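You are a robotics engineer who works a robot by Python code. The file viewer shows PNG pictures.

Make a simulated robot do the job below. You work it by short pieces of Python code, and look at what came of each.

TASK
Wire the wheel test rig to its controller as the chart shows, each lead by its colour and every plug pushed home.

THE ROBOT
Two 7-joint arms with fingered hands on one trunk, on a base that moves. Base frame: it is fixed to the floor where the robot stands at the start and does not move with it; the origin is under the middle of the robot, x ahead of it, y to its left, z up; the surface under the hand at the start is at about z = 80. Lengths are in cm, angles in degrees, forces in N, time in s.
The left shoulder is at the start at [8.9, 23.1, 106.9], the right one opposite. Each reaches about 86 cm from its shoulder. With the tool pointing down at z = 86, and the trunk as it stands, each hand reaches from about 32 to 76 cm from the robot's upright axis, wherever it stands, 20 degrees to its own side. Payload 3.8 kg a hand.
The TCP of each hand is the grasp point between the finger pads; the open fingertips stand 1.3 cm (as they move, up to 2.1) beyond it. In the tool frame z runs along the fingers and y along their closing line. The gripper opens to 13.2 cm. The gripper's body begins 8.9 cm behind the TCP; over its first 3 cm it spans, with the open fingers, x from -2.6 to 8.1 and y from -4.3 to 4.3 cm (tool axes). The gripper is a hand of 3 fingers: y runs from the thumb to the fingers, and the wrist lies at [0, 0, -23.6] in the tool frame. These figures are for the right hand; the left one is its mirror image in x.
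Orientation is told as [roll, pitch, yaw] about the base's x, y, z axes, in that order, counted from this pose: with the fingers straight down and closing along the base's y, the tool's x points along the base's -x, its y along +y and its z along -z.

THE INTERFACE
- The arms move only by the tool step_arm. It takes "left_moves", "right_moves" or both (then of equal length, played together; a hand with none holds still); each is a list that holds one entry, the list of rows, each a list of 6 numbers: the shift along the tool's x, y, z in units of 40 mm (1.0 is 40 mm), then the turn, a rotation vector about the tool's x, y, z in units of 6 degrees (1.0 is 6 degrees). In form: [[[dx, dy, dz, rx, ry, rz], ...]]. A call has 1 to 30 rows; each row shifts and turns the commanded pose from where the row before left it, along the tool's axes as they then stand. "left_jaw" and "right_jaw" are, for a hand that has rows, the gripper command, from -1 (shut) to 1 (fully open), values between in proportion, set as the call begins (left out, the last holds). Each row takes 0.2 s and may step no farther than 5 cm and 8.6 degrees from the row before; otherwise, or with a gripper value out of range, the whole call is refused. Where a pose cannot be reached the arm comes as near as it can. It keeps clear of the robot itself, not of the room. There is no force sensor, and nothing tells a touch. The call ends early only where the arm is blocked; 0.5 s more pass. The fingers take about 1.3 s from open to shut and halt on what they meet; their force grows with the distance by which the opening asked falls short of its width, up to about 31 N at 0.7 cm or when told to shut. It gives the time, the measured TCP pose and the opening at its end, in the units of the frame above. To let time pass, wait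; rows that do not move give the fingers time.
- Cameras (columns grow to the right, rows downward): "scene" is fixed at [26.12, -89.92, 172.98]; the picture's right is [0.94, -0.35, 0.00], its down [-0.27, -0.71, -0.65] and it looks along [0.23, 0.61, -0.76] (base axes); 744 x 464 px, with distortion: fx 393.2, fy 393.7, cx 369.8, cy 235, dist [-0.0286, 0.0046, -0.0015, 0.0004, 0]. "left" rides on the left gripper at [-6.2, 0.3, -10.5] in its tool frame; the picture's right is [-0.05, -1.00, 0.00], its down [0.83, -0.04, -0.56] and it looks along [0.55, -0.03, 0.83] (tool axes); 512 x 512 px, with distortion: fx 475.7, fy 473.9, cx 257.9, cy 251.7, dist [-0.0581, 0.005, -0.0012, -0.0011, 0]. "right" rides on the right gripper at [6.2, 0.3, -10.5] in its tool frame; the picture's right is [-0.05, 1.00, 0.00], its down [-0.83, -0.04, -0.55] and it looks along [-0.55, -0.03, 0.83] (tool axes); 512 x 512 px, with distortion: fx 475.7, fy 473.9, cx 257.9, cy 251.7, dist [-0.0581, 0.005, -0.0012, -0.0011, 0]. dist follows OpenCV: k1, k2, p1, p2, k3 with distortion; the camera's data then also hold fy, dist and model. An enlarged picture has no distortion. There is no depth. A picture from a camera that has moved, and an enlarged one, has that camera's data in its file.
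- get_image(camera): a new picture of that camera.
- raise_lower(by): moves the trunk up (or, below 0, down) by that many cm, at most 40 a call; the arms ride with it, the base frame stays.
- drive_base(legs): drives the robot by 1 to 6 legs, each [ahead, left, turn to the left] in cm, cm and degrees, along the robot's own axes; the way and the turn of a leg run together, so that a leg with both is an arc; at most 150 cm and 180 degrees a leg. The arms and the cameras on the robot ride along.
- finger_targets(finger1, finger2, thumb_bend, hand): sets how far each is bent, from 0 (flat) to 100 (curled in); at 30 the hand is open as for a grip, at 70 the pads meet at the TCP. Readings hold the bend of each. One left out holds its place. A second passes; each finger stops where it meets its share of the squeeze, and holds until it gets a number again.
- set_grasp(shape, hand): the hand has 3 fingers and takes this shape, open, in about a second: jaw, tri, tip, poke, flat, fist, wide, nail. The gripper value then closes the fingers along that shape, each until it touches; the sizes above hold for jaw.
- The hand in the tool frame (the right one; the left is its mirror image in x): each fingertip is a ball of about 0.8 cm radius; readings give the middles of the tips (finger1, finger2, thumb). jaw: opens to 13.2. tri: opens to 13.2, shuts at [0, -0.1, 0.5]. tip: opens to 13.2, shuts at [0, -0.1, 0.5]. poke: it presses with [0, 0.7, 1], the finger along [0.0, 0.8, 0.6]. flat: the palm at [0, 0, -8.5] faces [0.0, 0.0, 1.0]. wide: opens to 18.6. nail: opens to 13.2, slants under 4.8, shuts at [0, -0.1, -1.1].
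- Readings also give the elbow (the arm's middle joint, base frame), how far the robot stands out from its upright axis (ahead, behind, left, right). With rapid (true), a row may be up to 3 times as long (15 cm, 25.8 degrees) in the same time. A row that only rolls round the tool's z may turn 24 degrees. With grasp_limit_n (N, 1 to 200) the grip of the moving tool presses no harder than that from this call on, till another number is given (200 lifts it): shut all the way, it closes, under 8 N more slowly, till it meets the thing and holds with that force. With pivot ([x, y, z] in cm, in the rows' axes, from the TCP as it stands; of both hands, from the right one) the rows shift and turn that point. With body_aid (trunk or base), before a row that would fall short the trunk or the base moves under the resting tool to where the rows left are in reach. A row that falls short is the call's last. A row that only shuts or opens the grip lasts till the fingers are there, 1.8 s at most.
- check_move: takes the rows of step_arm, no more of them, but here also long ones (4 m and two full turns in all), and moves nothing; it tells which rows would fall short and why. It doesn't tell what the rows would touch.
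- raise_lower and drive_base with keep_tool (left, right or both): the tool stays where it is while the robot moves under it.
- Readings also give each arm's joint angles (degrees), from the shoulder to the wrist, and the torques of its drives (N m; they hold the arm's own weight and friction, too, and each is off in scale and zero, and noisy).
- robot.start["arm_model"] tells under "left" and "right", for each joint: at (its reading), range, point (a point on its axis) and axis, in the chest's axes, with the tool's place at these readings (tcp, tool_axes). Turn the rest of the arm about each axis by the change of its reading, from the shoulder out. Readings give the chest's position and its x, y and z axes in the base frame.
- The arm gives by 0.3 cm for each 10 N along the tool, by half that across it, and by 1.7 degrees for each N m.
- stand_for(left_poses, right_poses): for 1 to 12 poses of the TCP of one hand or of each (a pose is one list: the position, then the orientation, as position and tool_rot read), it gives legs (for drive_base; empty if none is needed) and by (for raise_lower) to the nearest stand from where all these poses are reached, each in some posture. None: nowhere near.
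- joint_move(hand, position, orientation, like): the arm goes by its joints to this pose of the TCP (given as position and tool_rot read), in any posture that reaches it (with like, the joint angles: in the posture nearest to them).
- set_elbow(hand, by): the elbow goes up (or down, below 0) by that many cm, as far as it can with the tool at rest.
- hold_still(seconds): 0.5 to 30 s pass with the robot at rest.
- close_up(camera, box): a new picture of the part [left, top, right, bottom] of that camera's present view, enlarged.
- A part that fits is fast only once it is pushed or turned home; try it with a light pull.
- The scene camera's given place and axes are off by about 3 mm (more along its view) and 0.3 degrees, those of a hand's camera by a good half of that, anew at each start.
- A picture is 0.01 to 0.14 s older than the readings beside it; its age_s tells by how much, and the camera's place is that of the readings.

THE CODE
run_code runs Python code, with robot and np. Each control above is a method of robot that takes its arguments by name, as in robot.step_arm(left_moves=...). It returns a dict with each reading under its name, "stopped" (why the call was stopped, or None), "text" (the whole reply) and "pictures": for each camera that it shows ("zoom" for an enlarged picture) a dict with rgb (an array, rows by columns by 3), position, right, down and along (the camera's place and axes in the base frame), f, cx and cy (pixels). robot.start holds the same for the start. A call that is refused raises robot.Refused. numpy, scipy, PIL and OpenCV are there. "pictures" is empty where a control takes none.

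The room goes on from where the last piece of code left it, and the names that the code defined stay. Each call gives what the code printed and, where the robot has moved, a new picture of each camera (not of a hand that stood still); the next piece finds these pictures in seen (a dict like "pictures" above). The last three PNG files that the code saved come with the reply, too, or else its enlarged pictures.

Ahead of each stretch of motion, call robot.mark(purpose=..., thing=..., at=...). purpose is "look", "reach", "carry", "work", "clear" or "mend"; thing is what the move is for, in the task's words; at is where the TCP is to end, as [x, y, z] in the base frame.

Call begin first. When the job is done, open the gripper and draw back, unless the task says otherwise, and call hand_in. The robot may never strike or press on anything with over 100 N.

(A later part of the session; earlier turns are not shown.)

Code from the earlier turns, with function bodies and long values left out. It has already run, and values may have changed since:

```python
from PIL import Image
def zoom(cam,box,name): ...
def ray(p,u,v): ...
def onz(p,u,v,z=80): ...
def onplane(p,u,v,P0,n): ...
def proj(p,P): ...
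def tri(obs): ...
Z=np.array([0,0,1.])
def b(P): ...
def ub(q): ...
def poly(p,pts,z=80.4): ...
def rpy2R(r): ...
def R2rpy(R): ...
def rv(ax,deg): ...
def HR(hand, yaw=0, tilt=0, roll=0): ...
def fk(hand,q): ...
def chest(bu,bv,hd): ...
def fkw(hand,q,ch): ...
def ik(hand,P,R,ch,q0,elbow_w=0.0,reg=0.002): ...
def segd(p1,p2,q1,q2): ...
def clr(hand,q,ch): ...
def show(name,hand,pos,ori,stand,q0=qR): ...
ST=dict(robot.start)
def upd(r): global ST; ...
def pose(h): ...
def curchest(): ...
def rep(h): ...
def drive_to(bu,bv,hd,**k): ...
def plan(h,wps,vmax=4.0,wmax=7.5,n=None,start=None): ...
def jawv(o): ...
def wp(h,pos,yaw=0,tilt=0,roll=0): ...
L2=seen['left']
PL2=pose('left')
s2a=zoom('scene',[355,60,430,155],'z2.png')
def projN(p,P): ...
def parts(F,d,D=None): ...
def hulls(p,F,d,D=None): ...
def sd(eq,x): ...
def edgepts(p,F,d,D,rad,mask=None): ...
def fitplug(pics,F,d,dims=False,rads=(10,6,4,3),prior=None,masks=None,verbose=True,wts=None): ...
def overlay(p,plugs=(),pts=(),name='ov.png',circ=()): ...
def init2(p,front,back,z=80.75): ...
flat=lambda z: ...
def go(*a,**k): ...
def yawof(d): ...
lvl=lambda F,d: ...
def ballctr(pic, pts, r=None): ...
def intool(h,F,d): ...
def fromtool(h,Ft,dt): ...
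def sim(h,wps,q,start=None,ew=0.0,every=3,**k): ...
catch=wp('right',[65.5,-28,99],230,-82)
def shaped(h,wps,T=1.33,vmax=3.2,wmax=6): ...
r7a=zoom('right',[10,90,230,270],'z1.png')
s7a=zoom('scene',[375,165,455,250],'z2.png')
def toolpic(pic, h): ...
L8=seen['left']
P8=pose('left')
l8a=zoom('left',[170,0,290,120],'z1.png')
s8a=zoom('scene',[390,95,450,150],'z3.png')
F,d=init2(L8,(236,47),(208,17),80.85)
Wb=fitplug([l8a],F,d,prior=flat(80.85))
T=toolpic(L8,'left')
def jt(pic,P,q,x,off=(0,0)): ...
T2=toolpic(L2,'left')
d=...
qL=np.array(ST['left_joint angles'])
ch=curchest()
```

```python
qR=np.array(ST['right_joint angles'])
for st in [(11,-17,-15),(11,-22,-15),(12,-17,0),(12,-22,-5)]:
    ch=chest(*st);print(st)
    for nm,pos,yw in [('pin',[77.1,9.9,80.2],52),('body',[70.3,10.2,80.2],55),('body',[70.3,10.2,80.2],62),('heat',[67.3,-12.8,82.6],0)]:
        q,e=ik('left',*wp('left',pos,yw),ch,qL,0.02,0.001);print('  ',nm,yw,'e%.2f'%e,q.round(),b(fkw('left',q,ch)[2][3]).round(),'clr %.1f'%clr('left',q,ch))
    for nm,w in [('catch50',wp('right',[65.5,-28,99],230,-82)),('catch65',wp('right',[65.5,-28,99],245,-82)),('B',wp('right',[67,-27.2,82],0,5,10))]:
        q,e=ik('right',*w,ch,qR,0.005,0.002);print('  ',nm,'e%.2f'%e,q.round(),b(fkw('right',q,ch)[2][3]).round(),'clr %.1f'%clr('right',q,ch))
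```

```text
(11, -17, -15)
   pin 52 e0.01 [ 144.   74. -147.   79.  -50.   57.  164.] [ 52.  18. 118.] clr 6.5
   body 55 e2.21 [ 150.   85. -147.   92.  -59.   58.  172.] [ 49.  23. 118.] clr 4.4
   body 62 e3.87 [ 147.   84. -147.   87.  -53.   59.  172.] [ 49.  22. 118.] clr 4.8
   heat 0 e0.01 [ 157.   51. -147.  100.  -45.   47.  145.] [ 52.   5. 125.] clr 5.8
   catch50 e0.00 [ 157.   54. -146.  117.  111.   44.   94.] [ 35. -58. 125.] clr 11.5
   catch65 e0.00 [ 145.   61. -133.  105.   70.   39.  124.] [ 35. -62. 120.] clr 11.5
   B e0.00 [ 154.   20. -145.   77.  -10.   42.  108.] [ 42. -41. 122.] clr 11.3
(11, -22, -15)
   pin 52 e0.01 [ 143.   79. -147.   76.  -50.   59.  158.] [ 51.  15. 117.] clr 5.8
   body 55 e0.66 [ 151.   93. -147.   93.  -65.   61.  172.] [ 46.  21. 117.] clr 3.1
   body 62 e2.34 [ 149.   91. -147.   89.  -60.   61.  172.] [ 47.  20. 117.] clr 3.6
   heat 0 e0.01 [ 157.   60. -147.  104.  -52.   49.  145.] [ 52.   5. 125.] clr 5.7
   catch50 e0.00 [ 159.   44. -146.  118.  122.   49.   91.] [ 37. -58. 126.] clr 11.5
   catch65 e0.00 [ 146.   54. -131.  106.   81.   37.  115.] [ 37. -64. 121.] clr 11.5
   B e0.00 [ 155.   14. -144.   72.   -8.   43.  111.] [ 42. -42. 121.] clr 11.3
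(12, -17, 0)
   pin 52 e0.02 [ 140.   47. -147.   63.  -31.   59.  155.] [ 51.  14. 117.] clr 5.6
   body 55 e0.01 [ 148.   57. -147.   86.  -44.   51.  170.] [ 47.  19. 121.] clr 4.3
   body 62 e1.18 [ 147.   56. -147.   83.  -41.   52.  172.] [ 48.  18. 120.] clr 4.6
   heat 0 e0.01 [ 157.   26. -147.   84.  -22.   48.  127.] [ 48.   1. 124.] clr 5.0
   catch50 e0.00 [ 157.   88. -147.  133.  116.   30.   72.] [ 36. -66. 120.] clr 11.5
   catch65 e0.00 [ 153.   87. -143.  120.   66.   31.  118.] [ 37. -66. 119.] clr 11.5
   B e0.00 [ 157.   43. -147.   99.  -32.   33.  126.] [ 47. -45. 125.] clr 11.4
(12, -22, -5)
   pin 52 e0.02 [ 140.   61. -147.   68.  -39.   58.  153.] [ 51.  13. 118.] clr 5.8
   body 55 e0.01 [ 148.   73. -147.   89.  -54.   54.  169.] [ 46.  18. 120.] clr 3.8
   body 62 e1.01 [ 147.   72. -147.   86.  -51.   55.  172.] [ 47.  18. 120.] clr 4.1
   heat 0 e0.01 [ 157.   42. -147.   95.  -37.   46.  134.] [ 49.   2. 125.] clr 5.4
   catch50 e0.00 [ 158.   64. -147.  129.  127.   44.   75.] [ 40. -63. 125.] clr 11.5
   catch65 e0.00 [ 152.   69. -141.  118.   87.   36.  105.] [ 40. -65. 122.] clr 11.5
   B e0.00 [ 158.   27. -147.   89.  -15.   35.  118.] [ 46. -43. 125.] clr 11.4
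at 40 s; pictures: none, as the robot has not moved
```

```python
F,d=Wb; tp=b(F+2.05*d);print(tp)
path=[wp('left',[tp[0]-0.3,tp[1]+0.6,92],40,0,-3),wp('left',[tp[0],tp[1]+0.1,83.0],45,0,-4)]
PL=go(left=path,check=True,vmax=2.5)
if 'every row is in reach' in robot.check_move(left_moves=[PL['left'][0]])['text']:
    robot.mark(purpose='mend',thing='white lead plug',at=ub([tp[0],tp[1],80]).tolist())
    r=go(left=path[:1],lj=1.7,vmax=2.5)
    print(ST['left_fingertips'],ST['left_joint torques'])
```

```text
[77.13  9.95 80.85]
11 rows
every row is in reach
left fingertips at the last pose, as now bent (base frame): [[78.0, -2.1, 84.3], [79.9, -0.6, 84.3], [76.3, 2.1, 84.1]]
left tcp [76.8  10.39 92.14] z [ 0.04 -0.04 -1.  ] x [ 0.77  0.64 -0.  ] open 1.65 q [ 141.   76. -113.   81.  -64.   79.  172.] elbow [ 52.2  29.3 118.5] clr 11.2 t 41.7
   err [-0.03 -0.16  0.14] [-0.15 -0.13 -0.2 ]
[[-1.25, 1.56, -1.14], [1.21, 1.66, -1.1], [-0.01, -1.76, -1.25]] [14.35, 1.6, 5.77, -2.68, -0.16, 0.05, -0.05]
at 42 s; pictures: scene, left
```

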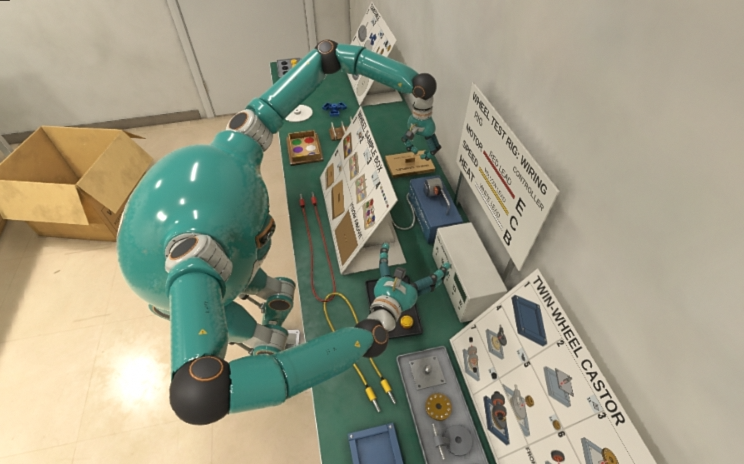

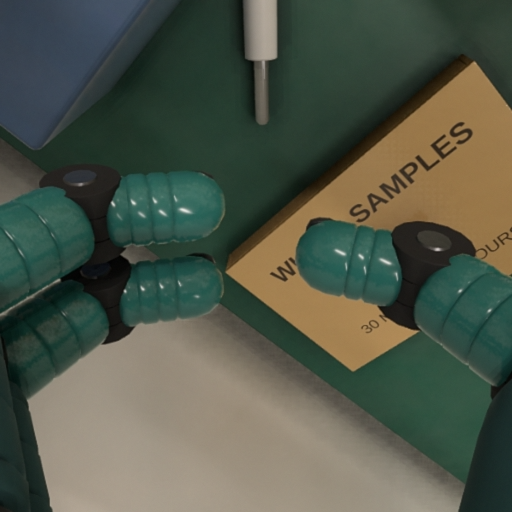

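```python
l9a=zoom('left',[195,0,325,130],'z1.png')
W9=fitplug([l9a],*Wb,prior=flat(80.75));W8=fitplug([l8a],*Wb,prior=flat(80.75))
F,d=W9; tp=b(F+2.05*d);print(tp)
r=go(left=[wp('left',[tp[0],tp[1],82.6],44,0,-4)],vmax=2.2)
print(ST['left_fingertips'],ST['left_joint torques'])
l10a=zoom('left',[130,20,390,280],'z2.png')
W10=fitplug([l10a],*W9,prior=flat(80.75));fitplug([l10a],*W9,prior=lvl)
s10=zoom('scene',[395,140,445,190],'z3.png')
```

```text
F [75.93  8.82 80.75] d [0.725, 0.689, -0.001] yaw 43.6 pitch -0.0 med 0.66 n 92 
F [75.74  8.6  80.75] d [0.724, 0.69, -0.001] yaw 43.6 pitch -0.1 med 0.76 n 119 
[77.42 10.23 80.75]
left tcp [77.32 10.28 82.48] z [ 0.06 -0.05 -1.  ] x [0.72 0.7  0.01] open 1.65 q [ 142.   70. -134.   83.  -57.   58.  173.] elbow [ 53.7  26.3 118.3] clr 7.6 t 43.4
   err [-0.1   0.05 -0.12] [ 0.28 -0.43  0.1 ]
[[-1.25, 1.56, -1.14], [1.21, 1.66, -1.1], [-0.01, -1.76, -1.25]] [14.33, 1.88, 4.64, -2.87, -0.14, -0.12, 0.01]
F [75.94  8.75 80.75] d [0.722, 0.692, -0.0] yaw 43.8 pitch -0.0 med 0.57 n 82 
F [75.97  8.78 80.65] d [0.723, 0.691, -0.001] yaw 43.7 pitch -0.0 med 0.48 n 83
at 43 s; pictures: scene, left, z1.png, z2.png, z3.png
```

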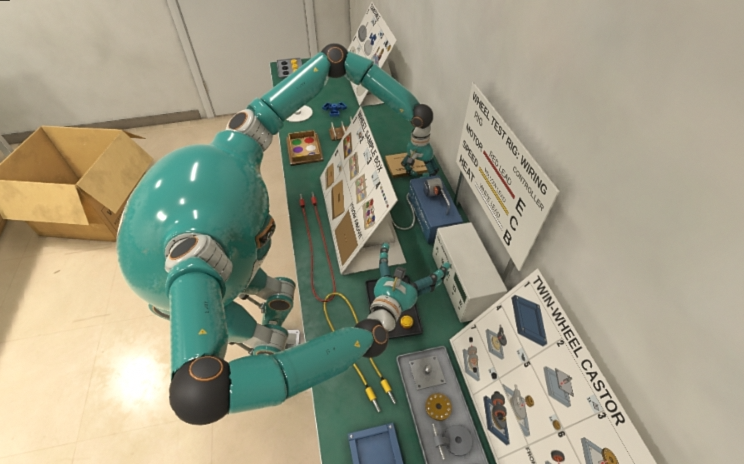

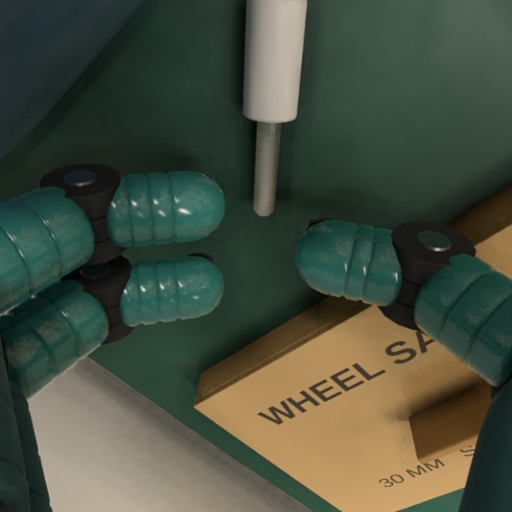

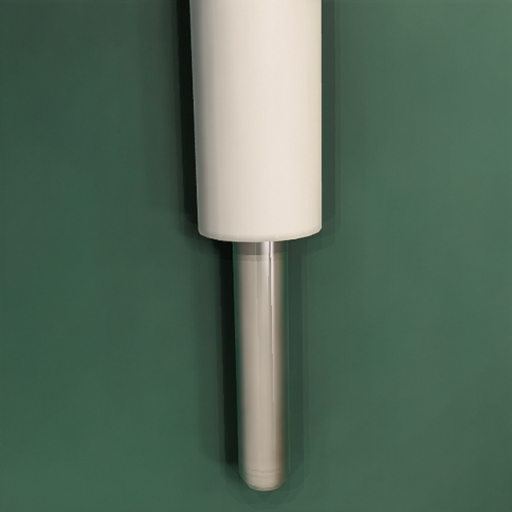

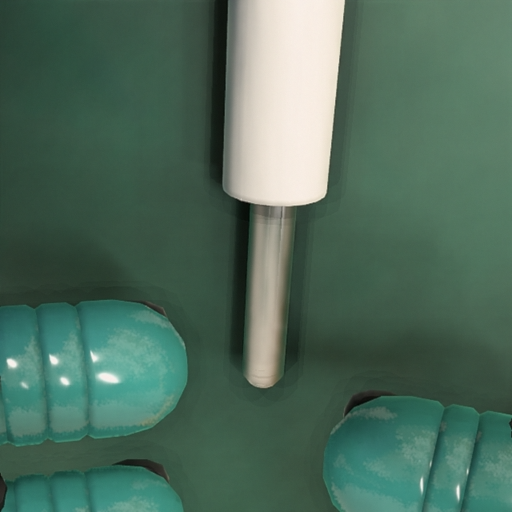

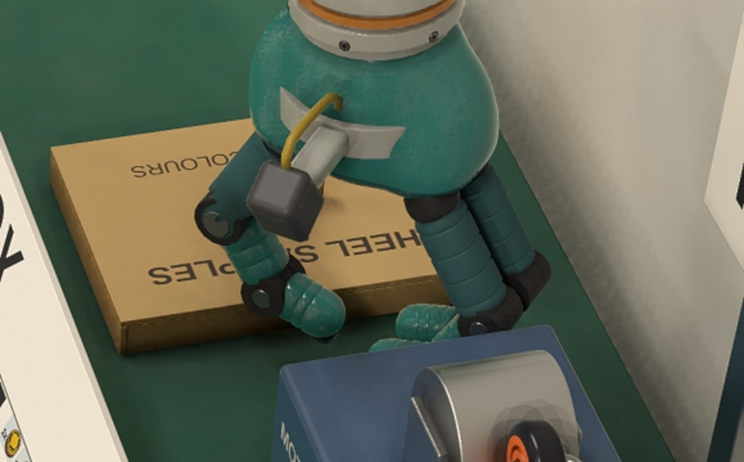

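```python
r=go(left=[wp('left',[77.28,10.05,80.2],44,0,-3)],vmax=1.2);print(ST['left_fingertips'],ST['left_joint torques'])
r=go(left=[wp('left',[77.28,10.05,79.85],44,0,-3)],vmax=1.2);print(ST['left_fingertips'],ST['left_joint torques'])
l11a=zoom('left',[130,100,390,360],'z2.png')
```

```text
left tcp [77.49 10.05 80.28] z [ 0.03 -0.04 -1.  ] x [ 0.72  0.7  -0.01] open 1.65 q [ 139.   68. -133.   81.  -56.   57.  172.] elbow [ 54.1  25.5 117.4] clr 6.6 t 44.3
   err [ 0.21 -0.    0.08] [-0.21  0.36  0.1 ]
[[-1.25, 1.56, -1.14], [1.21, 1.66, -1.1], [-0.01, -1.76, -1.25]] [14.88, 2.01, 4.96, -3.48, 0.06, 0.02, -0.06]
left tcp [77.24 10.   79.93] z [ 0.03 -0.04 -1.  ] x [ 0.72  0.7  -0.  ] open 1.68 q [ 140.   67. -135.   82.  -55.   56.  173.] elbow [ 54.5  25.2 118. ] clr 6.6 t 45.1
   err [-0.04 -0.05  0.08] [0.08 0.35 0.2 ]
[[-1.23, 1.68, -1.1], [1.21, 1.66, -1.1], [-0.01, -1.76, -1.25]] [15.4, 0.98, 5.22, -3.01, 0.24, -0.34, -0.17]
at 45 s; pictures: scene, left, z2.png
```

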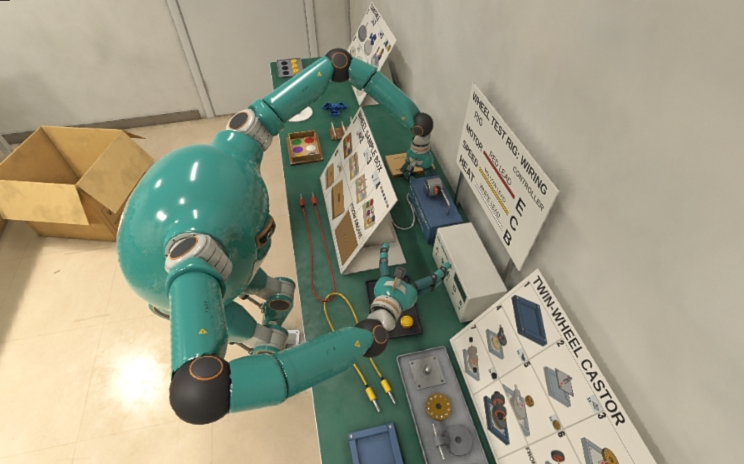

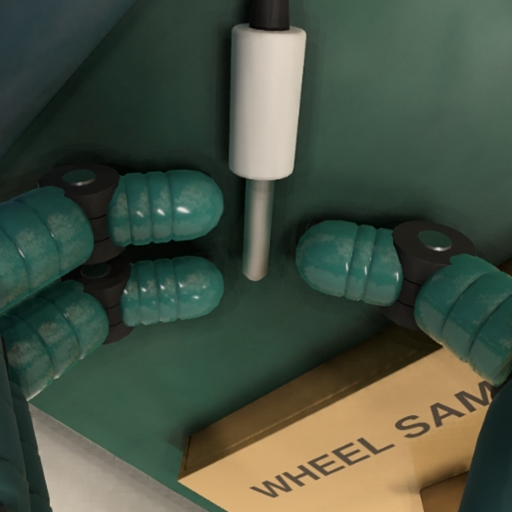

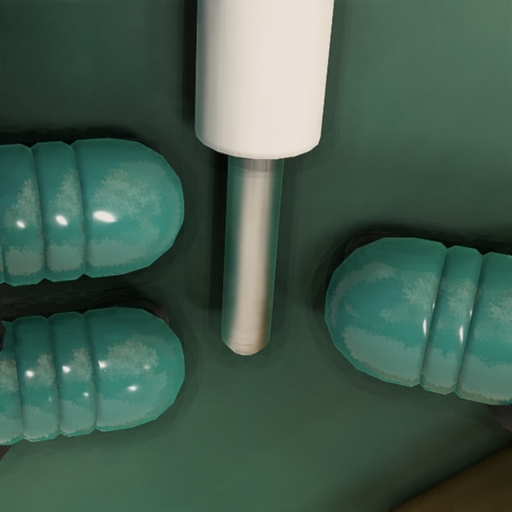

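```python
def fitt(pic,h,Ft,dt,prior=None,**k):
    T=toolpic(pic,h);F,d=fitplug([T],np.array(Ft,float),np.array(dt,float),prior=prior,verbose=False,**k)
    print('tool F',F,'d',d.round(3).tolist());return (F,d),T
p,R=pose('left');up=R.T@Z
Ft,dt=intool('left',*W10);print(Ft,dt)
(Ft,dt),T=fitt(l11a,'left',Ft,dt,prior=lambda F,d: np.array([d@up*300]),rads=(14,8,4,3))
overlay(T,[(Ft,dt)])
r=upd(robot.step_arm(left_moves=[[[0]*6]],left_jaw=-1,grasp_limit_n=5))
rep('left');print(ST['left_fingertips'],ST['left_bend'],ST['left_joint torques'])
l12a=zoom('left',[130,100,390,360],'z2.png')
```

```text
[-1.81  0.03 -0.81] [ 1.    0.01 -0.  ]
tool F [-1.94  0.07 -0.86] d [1.0, 0.016, 0.001]
left tcp [77.23 10.03 79.95] z [ 0.03 -0.04 -1.  ] x [ 0.72  0.7  -0.  ] open 0.14 q [ 140.   67. -135.   82.  -55.   56.  173.] elbow [ 54.4  25.2 117.8] clr 6.7 t 46.5
[[-1.31, 0.83, -1.02], [1.22, 0.69, -1.1], [-0.03, -1.01, -1.3]] [75.0, 75.0, 89.0] [14.96, 1.91, 4.35, -3.17, 0.0, 0.05, -0.04]
at 47 s; pictures: scene, left, ov.png, z2.png
```

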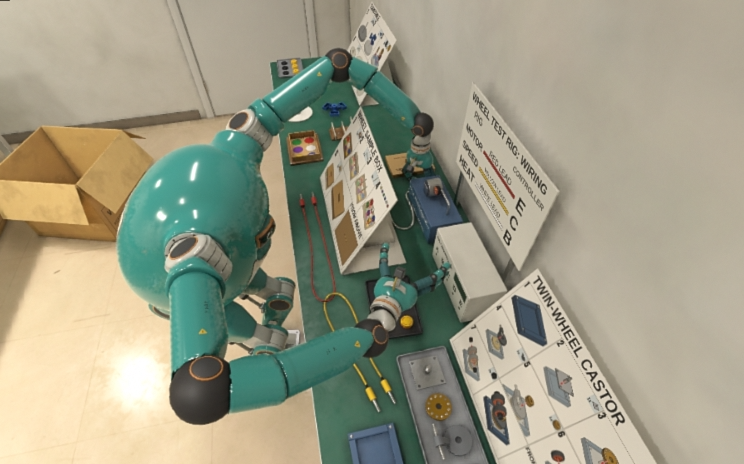

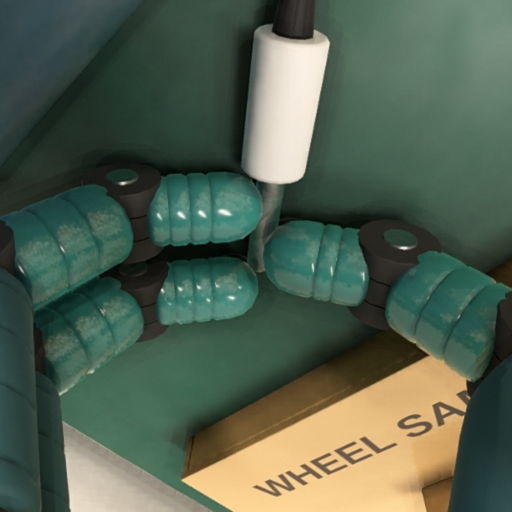

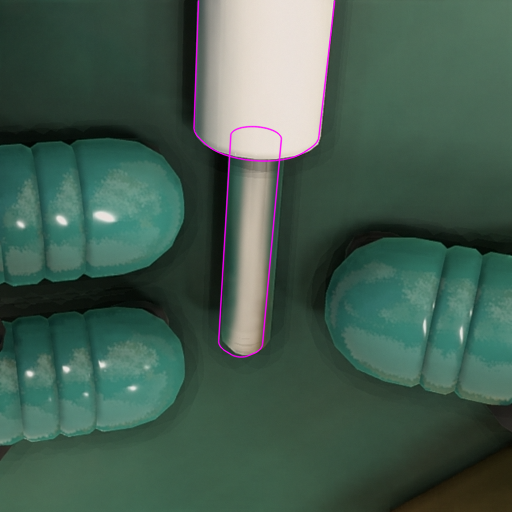

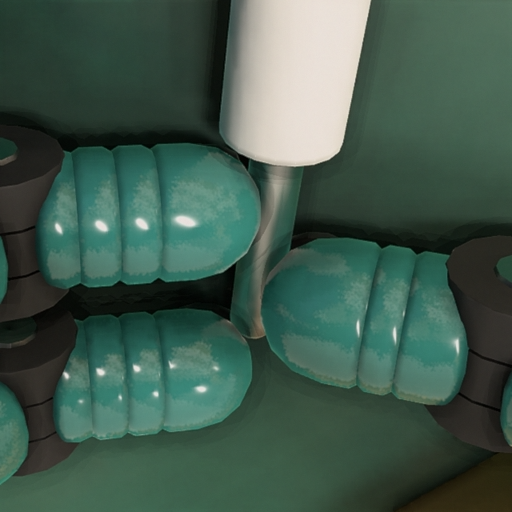

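```python
path=[wp('left',[78.0,11.1,80.3],45,0,3),wp('left',[78.9,12.65,80.3],46,0,10)]
t=robot.check_move(left_moves=[plan('left',path,0.7,3,start=pose('left'))[0]])['text'];print(t)
if 'every row is in reach' in t:
    r=go(left=path,vmax=0.7,wmax=3);print(ST['left_fingertips'],ST['left_joint torques'])
    l13a=zoom('left',[150,0,400,250],'z2.png')
    p,R=pose('left');F0=p+R@np.array([-1.95,-0.35,-0.85]);d0=R@np.array([1,0.12,0])
    W13=fitplug([l13a],F0,d0,rads=(16,10,6,3));overlay(l13a,[W13])
```

```text
every row is in reach
left fingertips at the last pose, as now bent (base frame): [[79.5, 1.3, 81.1], [81.3, 2.8, 81.2], [79.3, 3.4, 81.6]]
left tcp [78.79 12.55 80.11] z [-0.12  0.12 -0.98] x [0.7  0.72 0.  ] open 0.08 q [ 133.   59. -132.   64.  -51.   73.  166.] elbow [ 57.   21.3 114.8] clr 6.6 t 48.3
   err [-0.11 -0.1  -0.19] [ 0.14 -0.14 -0.3 ]
[[-1.24, 0.74, -1.21], [1.22, 0.69, -1.1], [-0.03, -1.01, -1.3]] [17.1, 3.94, 3.39, -3.68, -0.13, 0.12, -0.03]
F [77.2  11.47 80.08] d [0.681, 0.682, -0.267] yaw 45.0 pitch -15.5 med 1.12 n 51
at 48 s; pictures: scene, left, z2.png, ov.png
```

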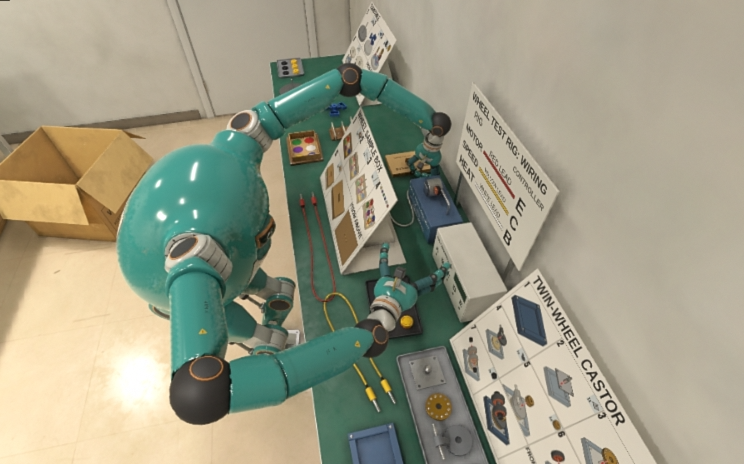

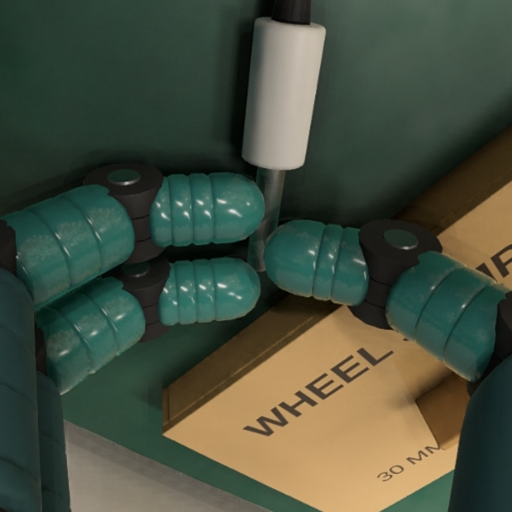

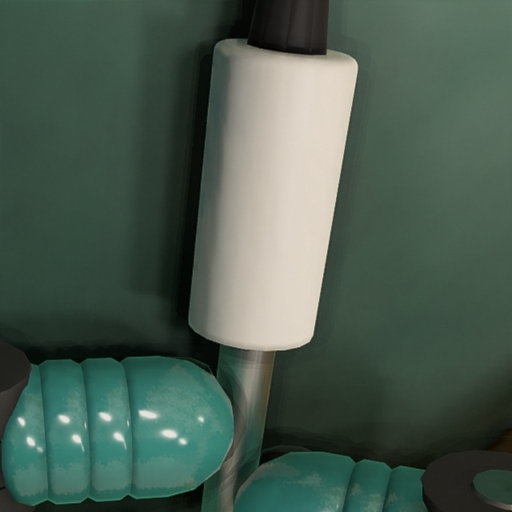

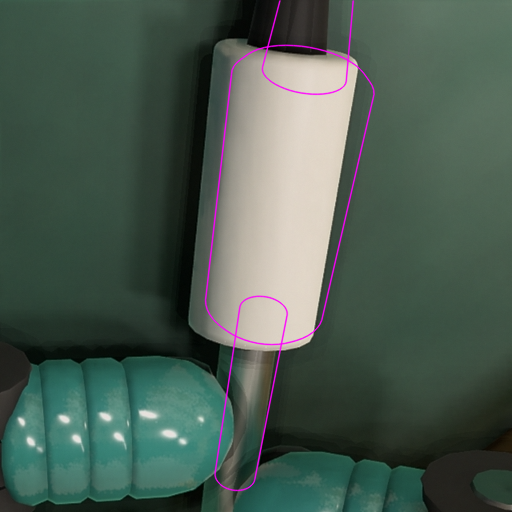

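```python
r=upd(robot.step_arm(left_moves=[[[0]*6]],left_jaw=jawv(1.2)))
p=b(pose('left')[0])
r=go(left=[wp('left',[p[0],p[1],p[2]+1.6],46,0,8),wp('left',[76.3,10.6,82.6],42,0,-1)],lj=2.2,vmax=1.2,wmax=3)
print(ST['left_fingertips'])
l14a=zoom('left',[140,10,380,250],'z2.png')
```

```text
left tcp [76.35 10.69 82.59] z [ 0.01 -0.01 -1.  ] x [0.74 0.67 0.  ] open 2.11 q [ 142.   70. -132.   84.  -58.   62.  172.] elbow [ 53.6  26.2 118.2] clr 7.8 t 51.3
   err [ 0.05  0.09 -0.01] [ 0.07 -0.07  0.2 ]
[[-1.13, 1.94, -1.19], [1.13, 1.95, -1.03], [0.07, -2.06, -1.21]]
at 51 s; pictures: scene, left, z2.png
```

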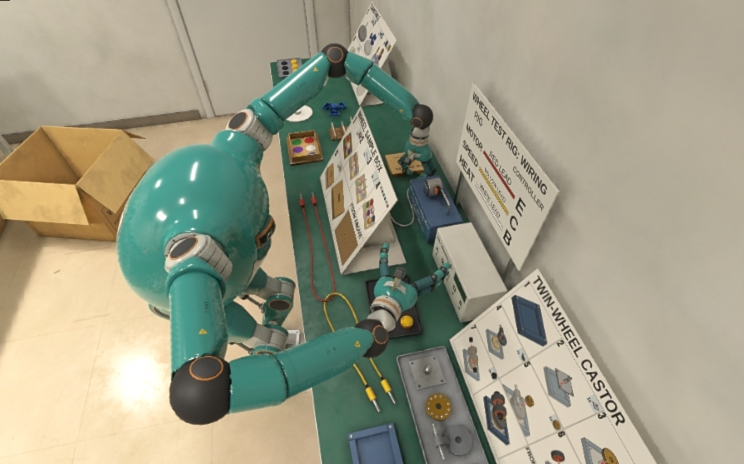

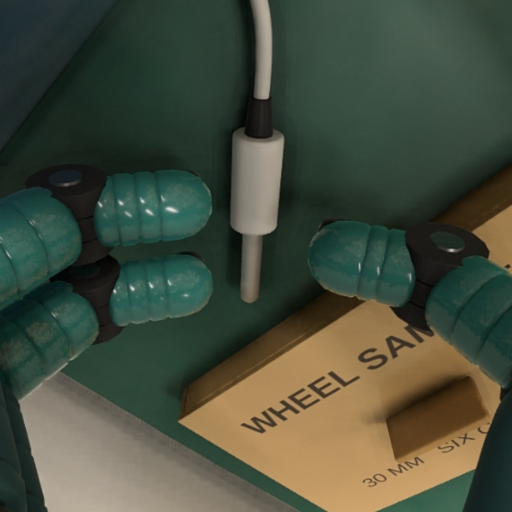

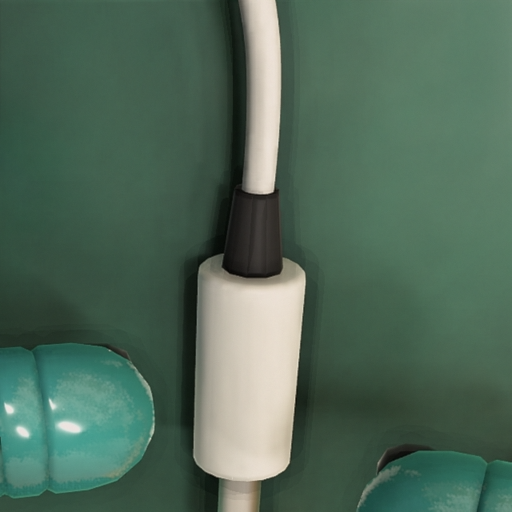

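```python
T=toolpic(l11a,'left')
def midball(T,top,bot,z):
    d=ray(T,*top)[1]+ray(T,*bot)[1];o=T['position'];ang=np.arccos(ray(T,*top)[1]@ray(T,*bot)[1])/2
    P=o+d*(z-o[2])/d[2];return P,np.linalg.norm(P-o)*np.sin(ang)
print(midball(T,(110,138),(110,280),-1.12),midball(T,(118,308),(118,436),-1.1),midball(T,(400,238),(400,386),-1.22))
F,d=init2(l14a,(241,458),(251,275),80.72)
W14=fitplug([l14a],F,d,prior=flat(80.72),rads=(6,4,3));fitplug([l14a],*W14,prior=lvl,rads=(4,3))
overlay(l14a,[W14]);print(intool('left',*W14))
LL=seen['left'];print('lid edge',b(onz(LL,179,419,81.7)),b(onz(LL,330,305,81.7)),'rig',b(onz(LL,0,160,80)),b(onz(LL,118,5,80)))
```

```text
(array([-1.07,  1.69, -1.12]), np.float64(0.8087759645765525)) (array([ 1.31,  1.67, -1.1 ]), np.float64(0.8228754052863554)) (array([ 0.11, -1.81, -1.22]), np.float64(0.8999876438849252))
F [77.25 11.32 80.72] d [0.742, 0.671, -0.001] yaw 42.1 pitch -0.1 med 0.55 n 62 
F [77.17 11.25 80.88] d [0.743, 0.67, 0.001] yaw 42.0 pitch 0.0 med 0.27 n 61 
(array([1.08, 0.1 , 1.87]), array([1., 0., 0.]))
lid edge [85.07 15.1  81.7 ] [77.16 14.69 81.7 ] rig [81.44  4.63 80.  ] [75.42  4.66 80.  ]
at 51 s; pictures: ov.png
```

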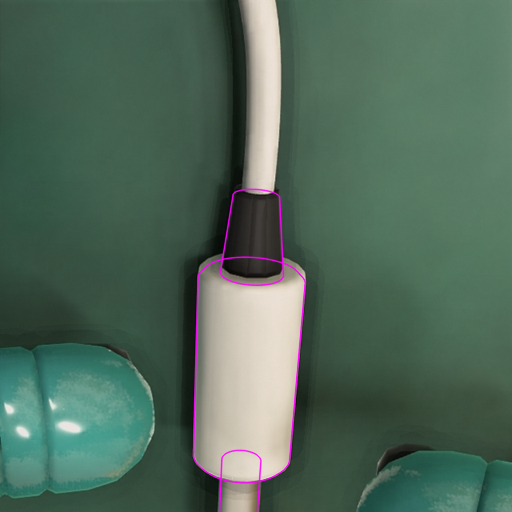

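```python
p,R=pose('left');tg=b(p-0.58*R[:,0]+0.03*R[:,1]);print(tg)
robot.mark(purpose='reach',thing='white lead plug',at=ub([tg[0],tg[1],79.9]).tolist())
r=go(left=[wp('left',[tg[0],tg[1],81.6],42,0,-3.5),wp('left',[tg[0]+.03,tg[1]-.03,79.9],42,0,-3)],vmax=0.9,wmax=3);print(ST['left_fingertips'],ST['left_joint torques'])
l15a=zoom('left',[130,100,390,360],'z1.png')
r=upd(robot.step_arm(left_moves=[[[0]*6]],left_jaw=-1,grasp_limit_n=6))
rep('left');print(ST['left_fingertips'],ST['left_bend'],ST['left_joint torques'])
l16a=zoom('left',[130,140,390,400],'z2.png')
```

```text
[75.94 10.28 82.59]
left tcp [75.88 10.3  80.02] z [ 0.04 -0.05 -1.  ] x [ 0.74  0.67 -0.  ] open 2.07 q [ 139.   70. -133.   86.  -58.   55.  173.] elbow [ 53.7  27.  117.8] clr 6.1 t 53.0
   err [-0.1   0.05  0.12] [-0.58 -0.25  0.1 ]
[[-1.13, 1.94, -1.19], [1.13, 1.95, -1.03], [0.07, -2.06, -1.21]] [15.35, 0.8, 5.42, -1.77, 0.14, -0.38, -0.1]
left tcp [75.85 10.24 79.89] z [ 0.03 -0.04 -1.  ] x [ 0.74  0.67 -0.  ] open 0.93 q [ 139.   70. -133.   86.  -59.   55.  173.] elbow [ 53.9  26.7 117.9] clr 6.2 t 54.3
[[-1.27, 1.14, -1.13], [1.18, 1.29, -1.08], [-0.04, -1.41, -1.28]] [73.0, 73.0, 57.0] [14.62, 1.85, 4.67, -3.02, -0.05, -0.04, -0.05]
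at 54 s; pictures: scene, left, z1.png, z2.png
```

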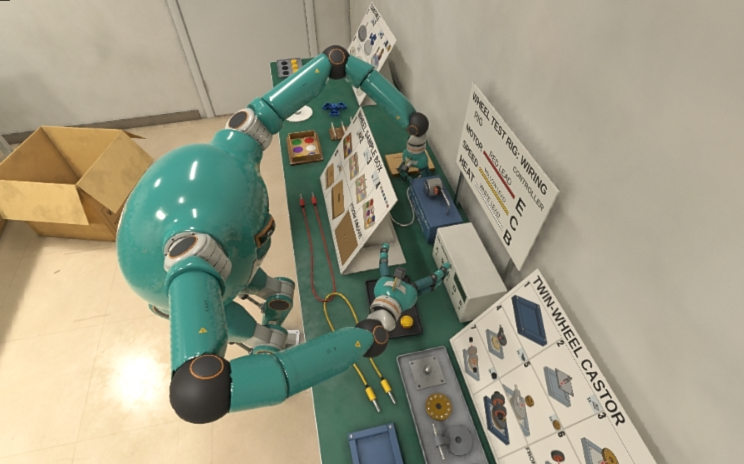

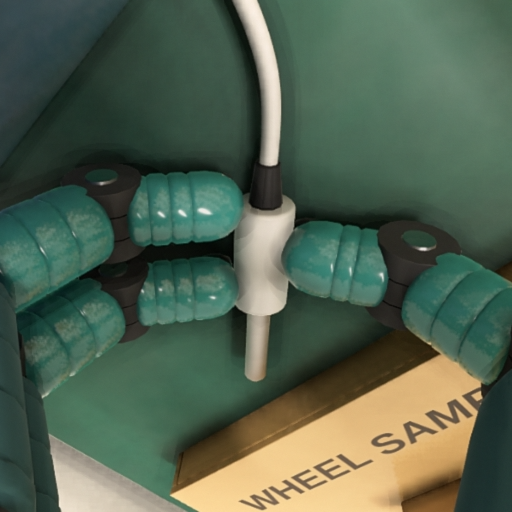

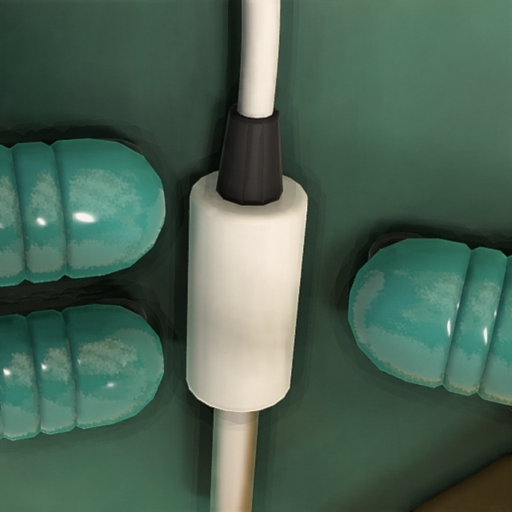

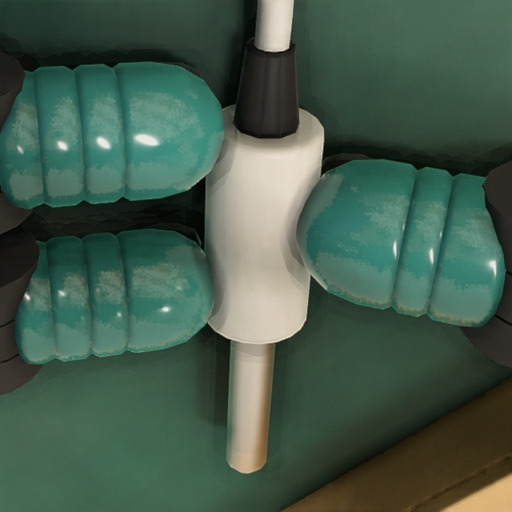

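```python
robot.mark(purpose='carry',thing='white lead',at=ub([67,-29,140]).tolist())
r=go(left=[wp('left',[75.8,10.4,83],41,0,-3),wp('left',[74,11,90],28,3,-2)],vmax=0.9,wmax=3)
print(ST['left_fingertips'],ST['left_bend'])
l17a=zoom('left',[130,140,390,400],'z2.png')
s17=zoom('scene',[385,135,445,185],'z3.png')
```

```text
left tcp [74.19 11.02 90.12] z [ 0.06 -0.01 -1.  ] x [0.88 0.47 0.05] open 0.86 q [ 146.   79. -121.   92.  -67.   73.  166.] elbow [ 50.7  30.8 120. ] clr 10.6 t 57.6
   err [0.19 0.02 0.12] [ 0.  -0.   0.1]
[[-1.19, 1.17, -1.14], [1.18, 1.29, -1.08], [-0.03, -1.41, -1.26]] [73.0, 73.0, 57.0]
at 58 s; pictures: scene, left, z2.png, z3.png
```

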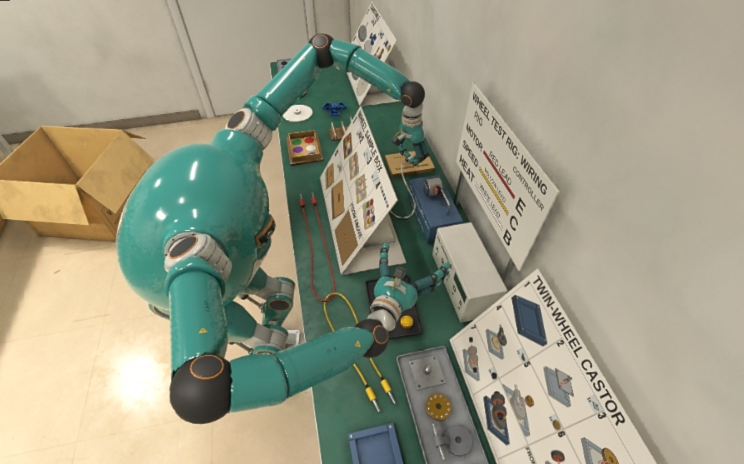

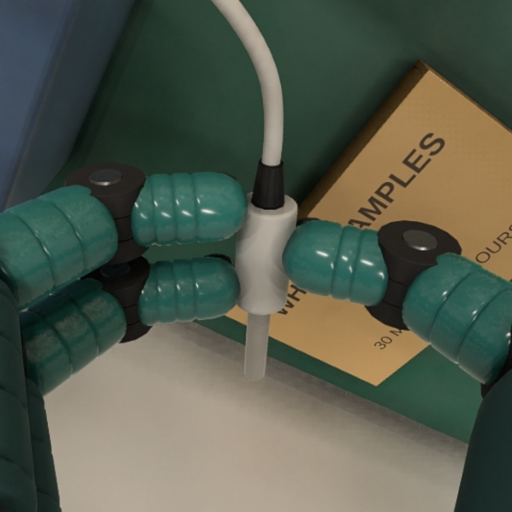

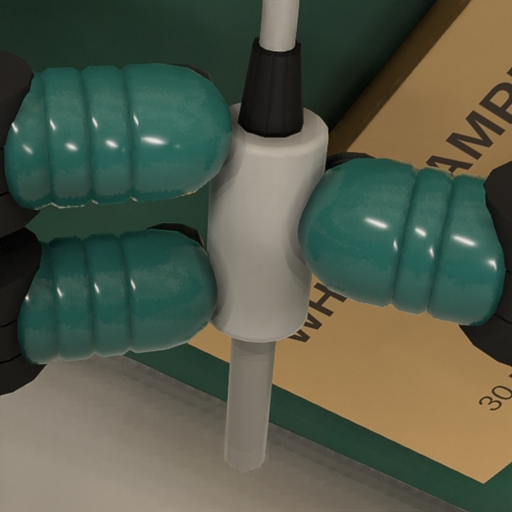

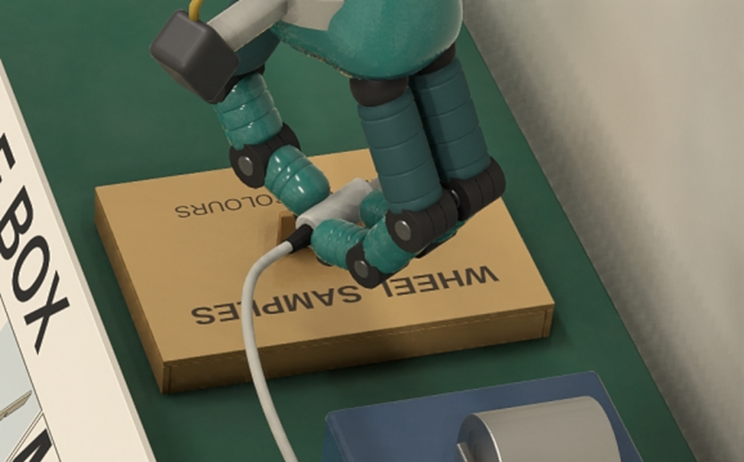

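```python
r=upd(robot.hold_still(seconds=6));print(ST['left_fingertips'],ST['left_opening'])
l18a=zoom('left',[130,140,390,400],'z2.png')
def blend(a,b_,name):
    A=a['rgb'].mean(2);Bq=b_['rgb'].mean(2);Image.fromarray(np.dstack([A,Bq,Bq]).astype(np.uint8)).save(name)
blend(l17a,l18a,'z3.png')
```

```text
[[-1.19, 1.17, -1.14], [1.18, 1.29, -1.08], [-0.03, -1.41, -1.26]] 0.86
at 64 s; pictures: scene, z2.png, z3.png
```

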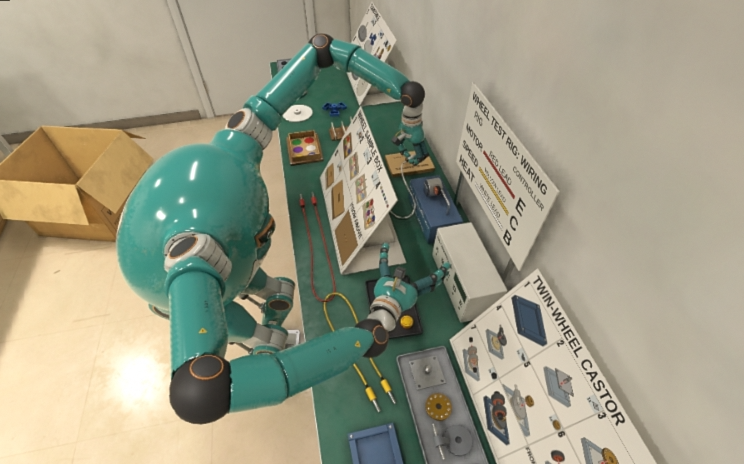

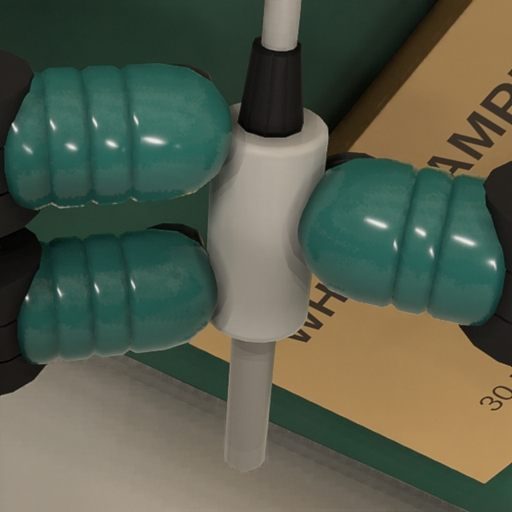

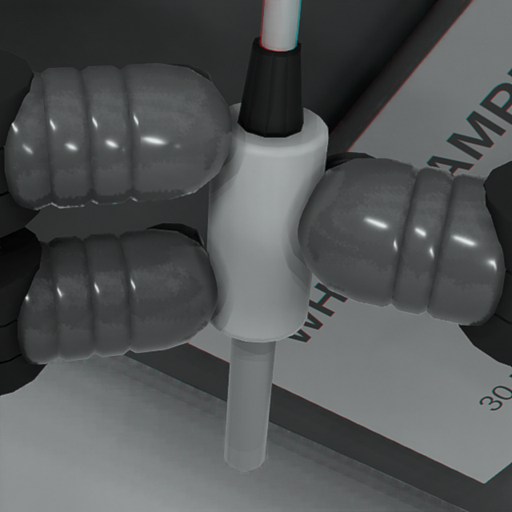

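```python
path=[wp('left',[74,12,103],10,6),wp('left',[71,12.5,117],-10,40),wp('left',[68.8,12,127],-20,60),wp('left',[68.6,11,133],-25,67)]
PL=go(left=path,check=True,vmax=2.2,wmax=5)
if 'every row is in reach' in robot.check_move(left_moves=[PL['left'][0]])['text']:
    r=go(left=path,vmax=2.2,wmax=5);print(ST['left_fingertips'])
    l19a=zoom('left',[130,140,390,400],'z2.png');blend(l18a,l19a,'z3.png')
```

```text
24 rows
every row is in reach
left fingertips at the last pose, as now bent (base frame): [[67.6, 2.3, 132.3], [68.3, 1.8, 134.5], [69.3, 4.3, 133.4]]
left tcp [ 68.59  11.09 132.97] z [ 0.84 -0.39 -0.39] x [ 0.35 -0.17  0.92] open 0.87 q [149.  98. -57. 104. -91.  83. 125.] elbow [ 42.6  38.9 119.7] clr 27.2 t 68.9
   err [-0.01  0.09 -0.03] [ 0.1  -0.16  0.07]
[[-1.19, 1.17, -1.14], [1.25, 1.15, -1.07], [-0.03, -1.41, -1.26]]
at 69 s; pictures: scene, left, z2.png, z3.png
```

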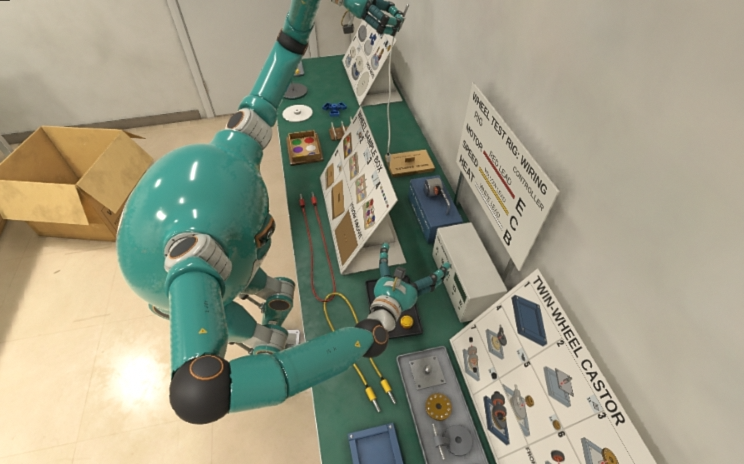

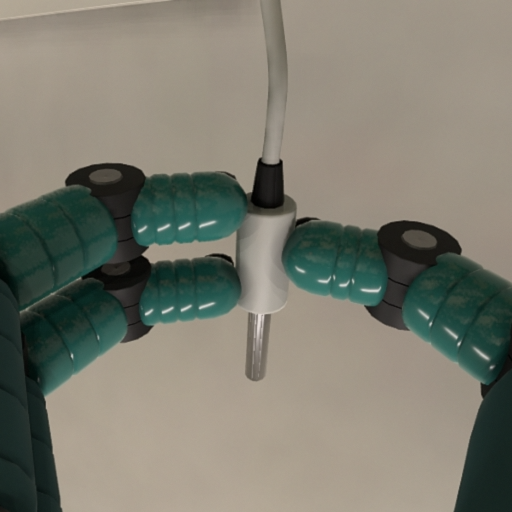

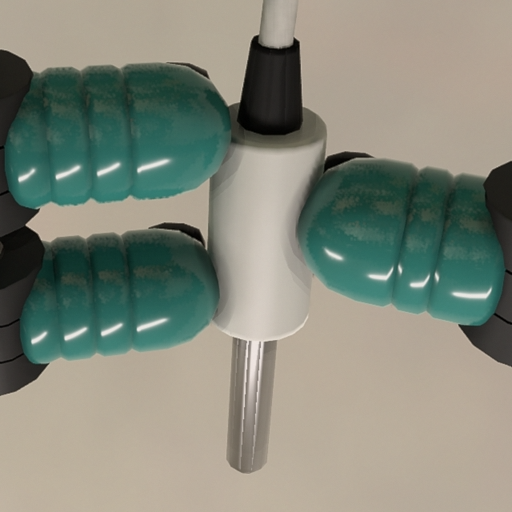

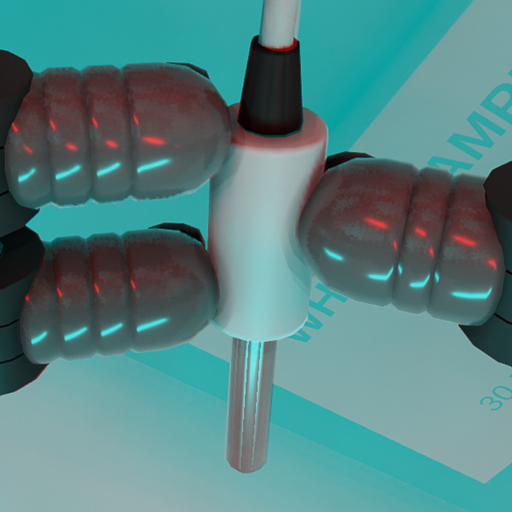

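```python
lpath=[wp('left',[68,-5,138],-38,72),wp('left',[66.8,-29.0,140],-48,75)]
lrows=shaped('left',lpath,vmax=2.8,T=1.3);print(len(lrows));t=robot.check_move(left_moves=[lrows])['text'];print(t)
if 'every row is in reach' in t:
    robot.mark(purpose='carry',thing='white lead',at=lpath[-1][0].tolist())
    r=upd(robot.step_arm(left_moves=[lrows]));rep('left')
    if ST['left_opening']>0.6:
        robot.mark(purpose='reach',thing='white lead, free plug',at=catch[0].tolist())
        r=upd(robot.set_grasp(shape='nail',hand='right'));rep('right')
```

```text
24
every row is in reach
left fingertips at the last pose, as now bent (base frame): [[60.9, -36.6, 139.3], [61.3, -37.1, 141.6], [63.1, -35.3, 140.4]]
left tcp [ 66.73 -28.93 140.11] z [ 0.64 -0.72 -0.26] x [ 0.18 -0.19  0.97] open 0.83 q [ 156.   44.  -63.   70. -104.   65.  129.] elbow [ 50.   11.7 128.1] clr 23.8 t 74.1
right tcp [ 59.78 -34.9  100.23] z [ 0.64  0.76 -0.14] x [0.09 0.11 0.99] open 13.19 q [ 141.   97. -128.  115.   39.   31.  143.] elbow [ 18.7 -60.8 115.5] clr 15.2 t 75.0
at 75 s; pictures: scene, left
```

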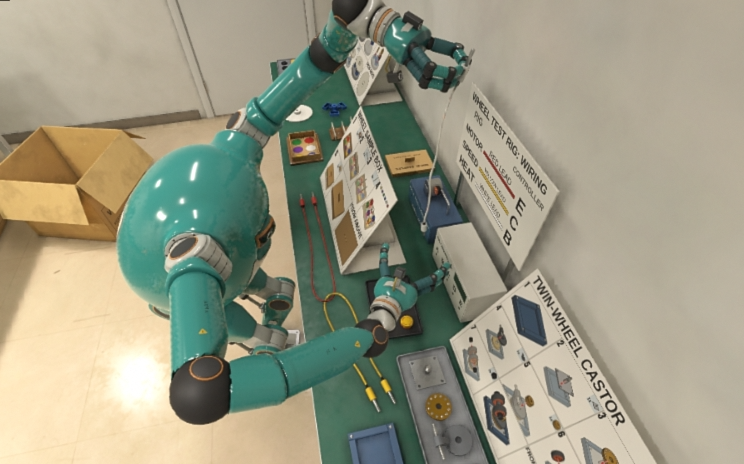

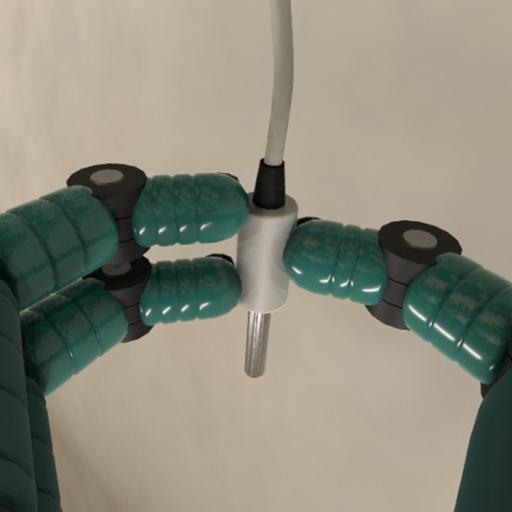

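```python
g=robot.get_image(camera='right');R20=g['pictures']['right'];Image.fromarray(R20['rgb']).save('z1.png')
s20=zoom('scene',[405,215,445,245],'z2.png')
l20=zoom('left',[130,140,390,400],'z0.png');blend(l19a,l20,'z3.png')
```

```text
at 77 s; pictures: z2.png, z0.png, z3.png
```

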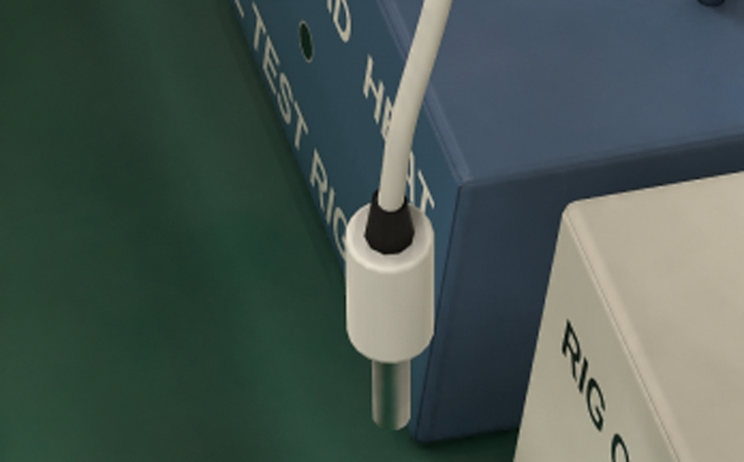

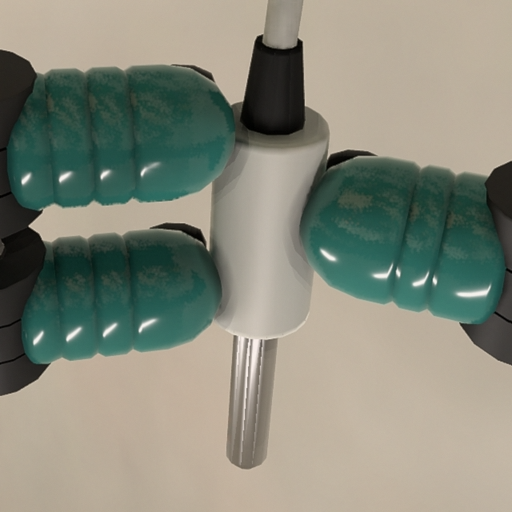

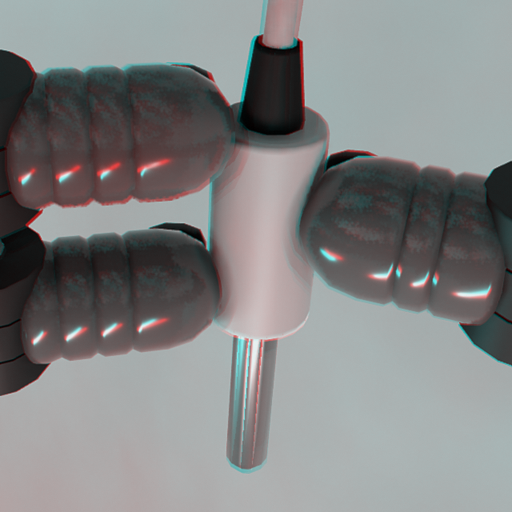

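```python
c=proj(R20,ub([65.5,-27,99]));print(c)
r20=zoom('right',[int(c[0])-110,max(0,int(c[1])-110),int(c[0])+110,max(0,int(c[1])-110)+220],'z2.png')
Image.fromarray(R20['rgb']).save('z1.png')
```

```text
[243.15 104.63]
at 77 s; pictures: z2.png, z1.png
```

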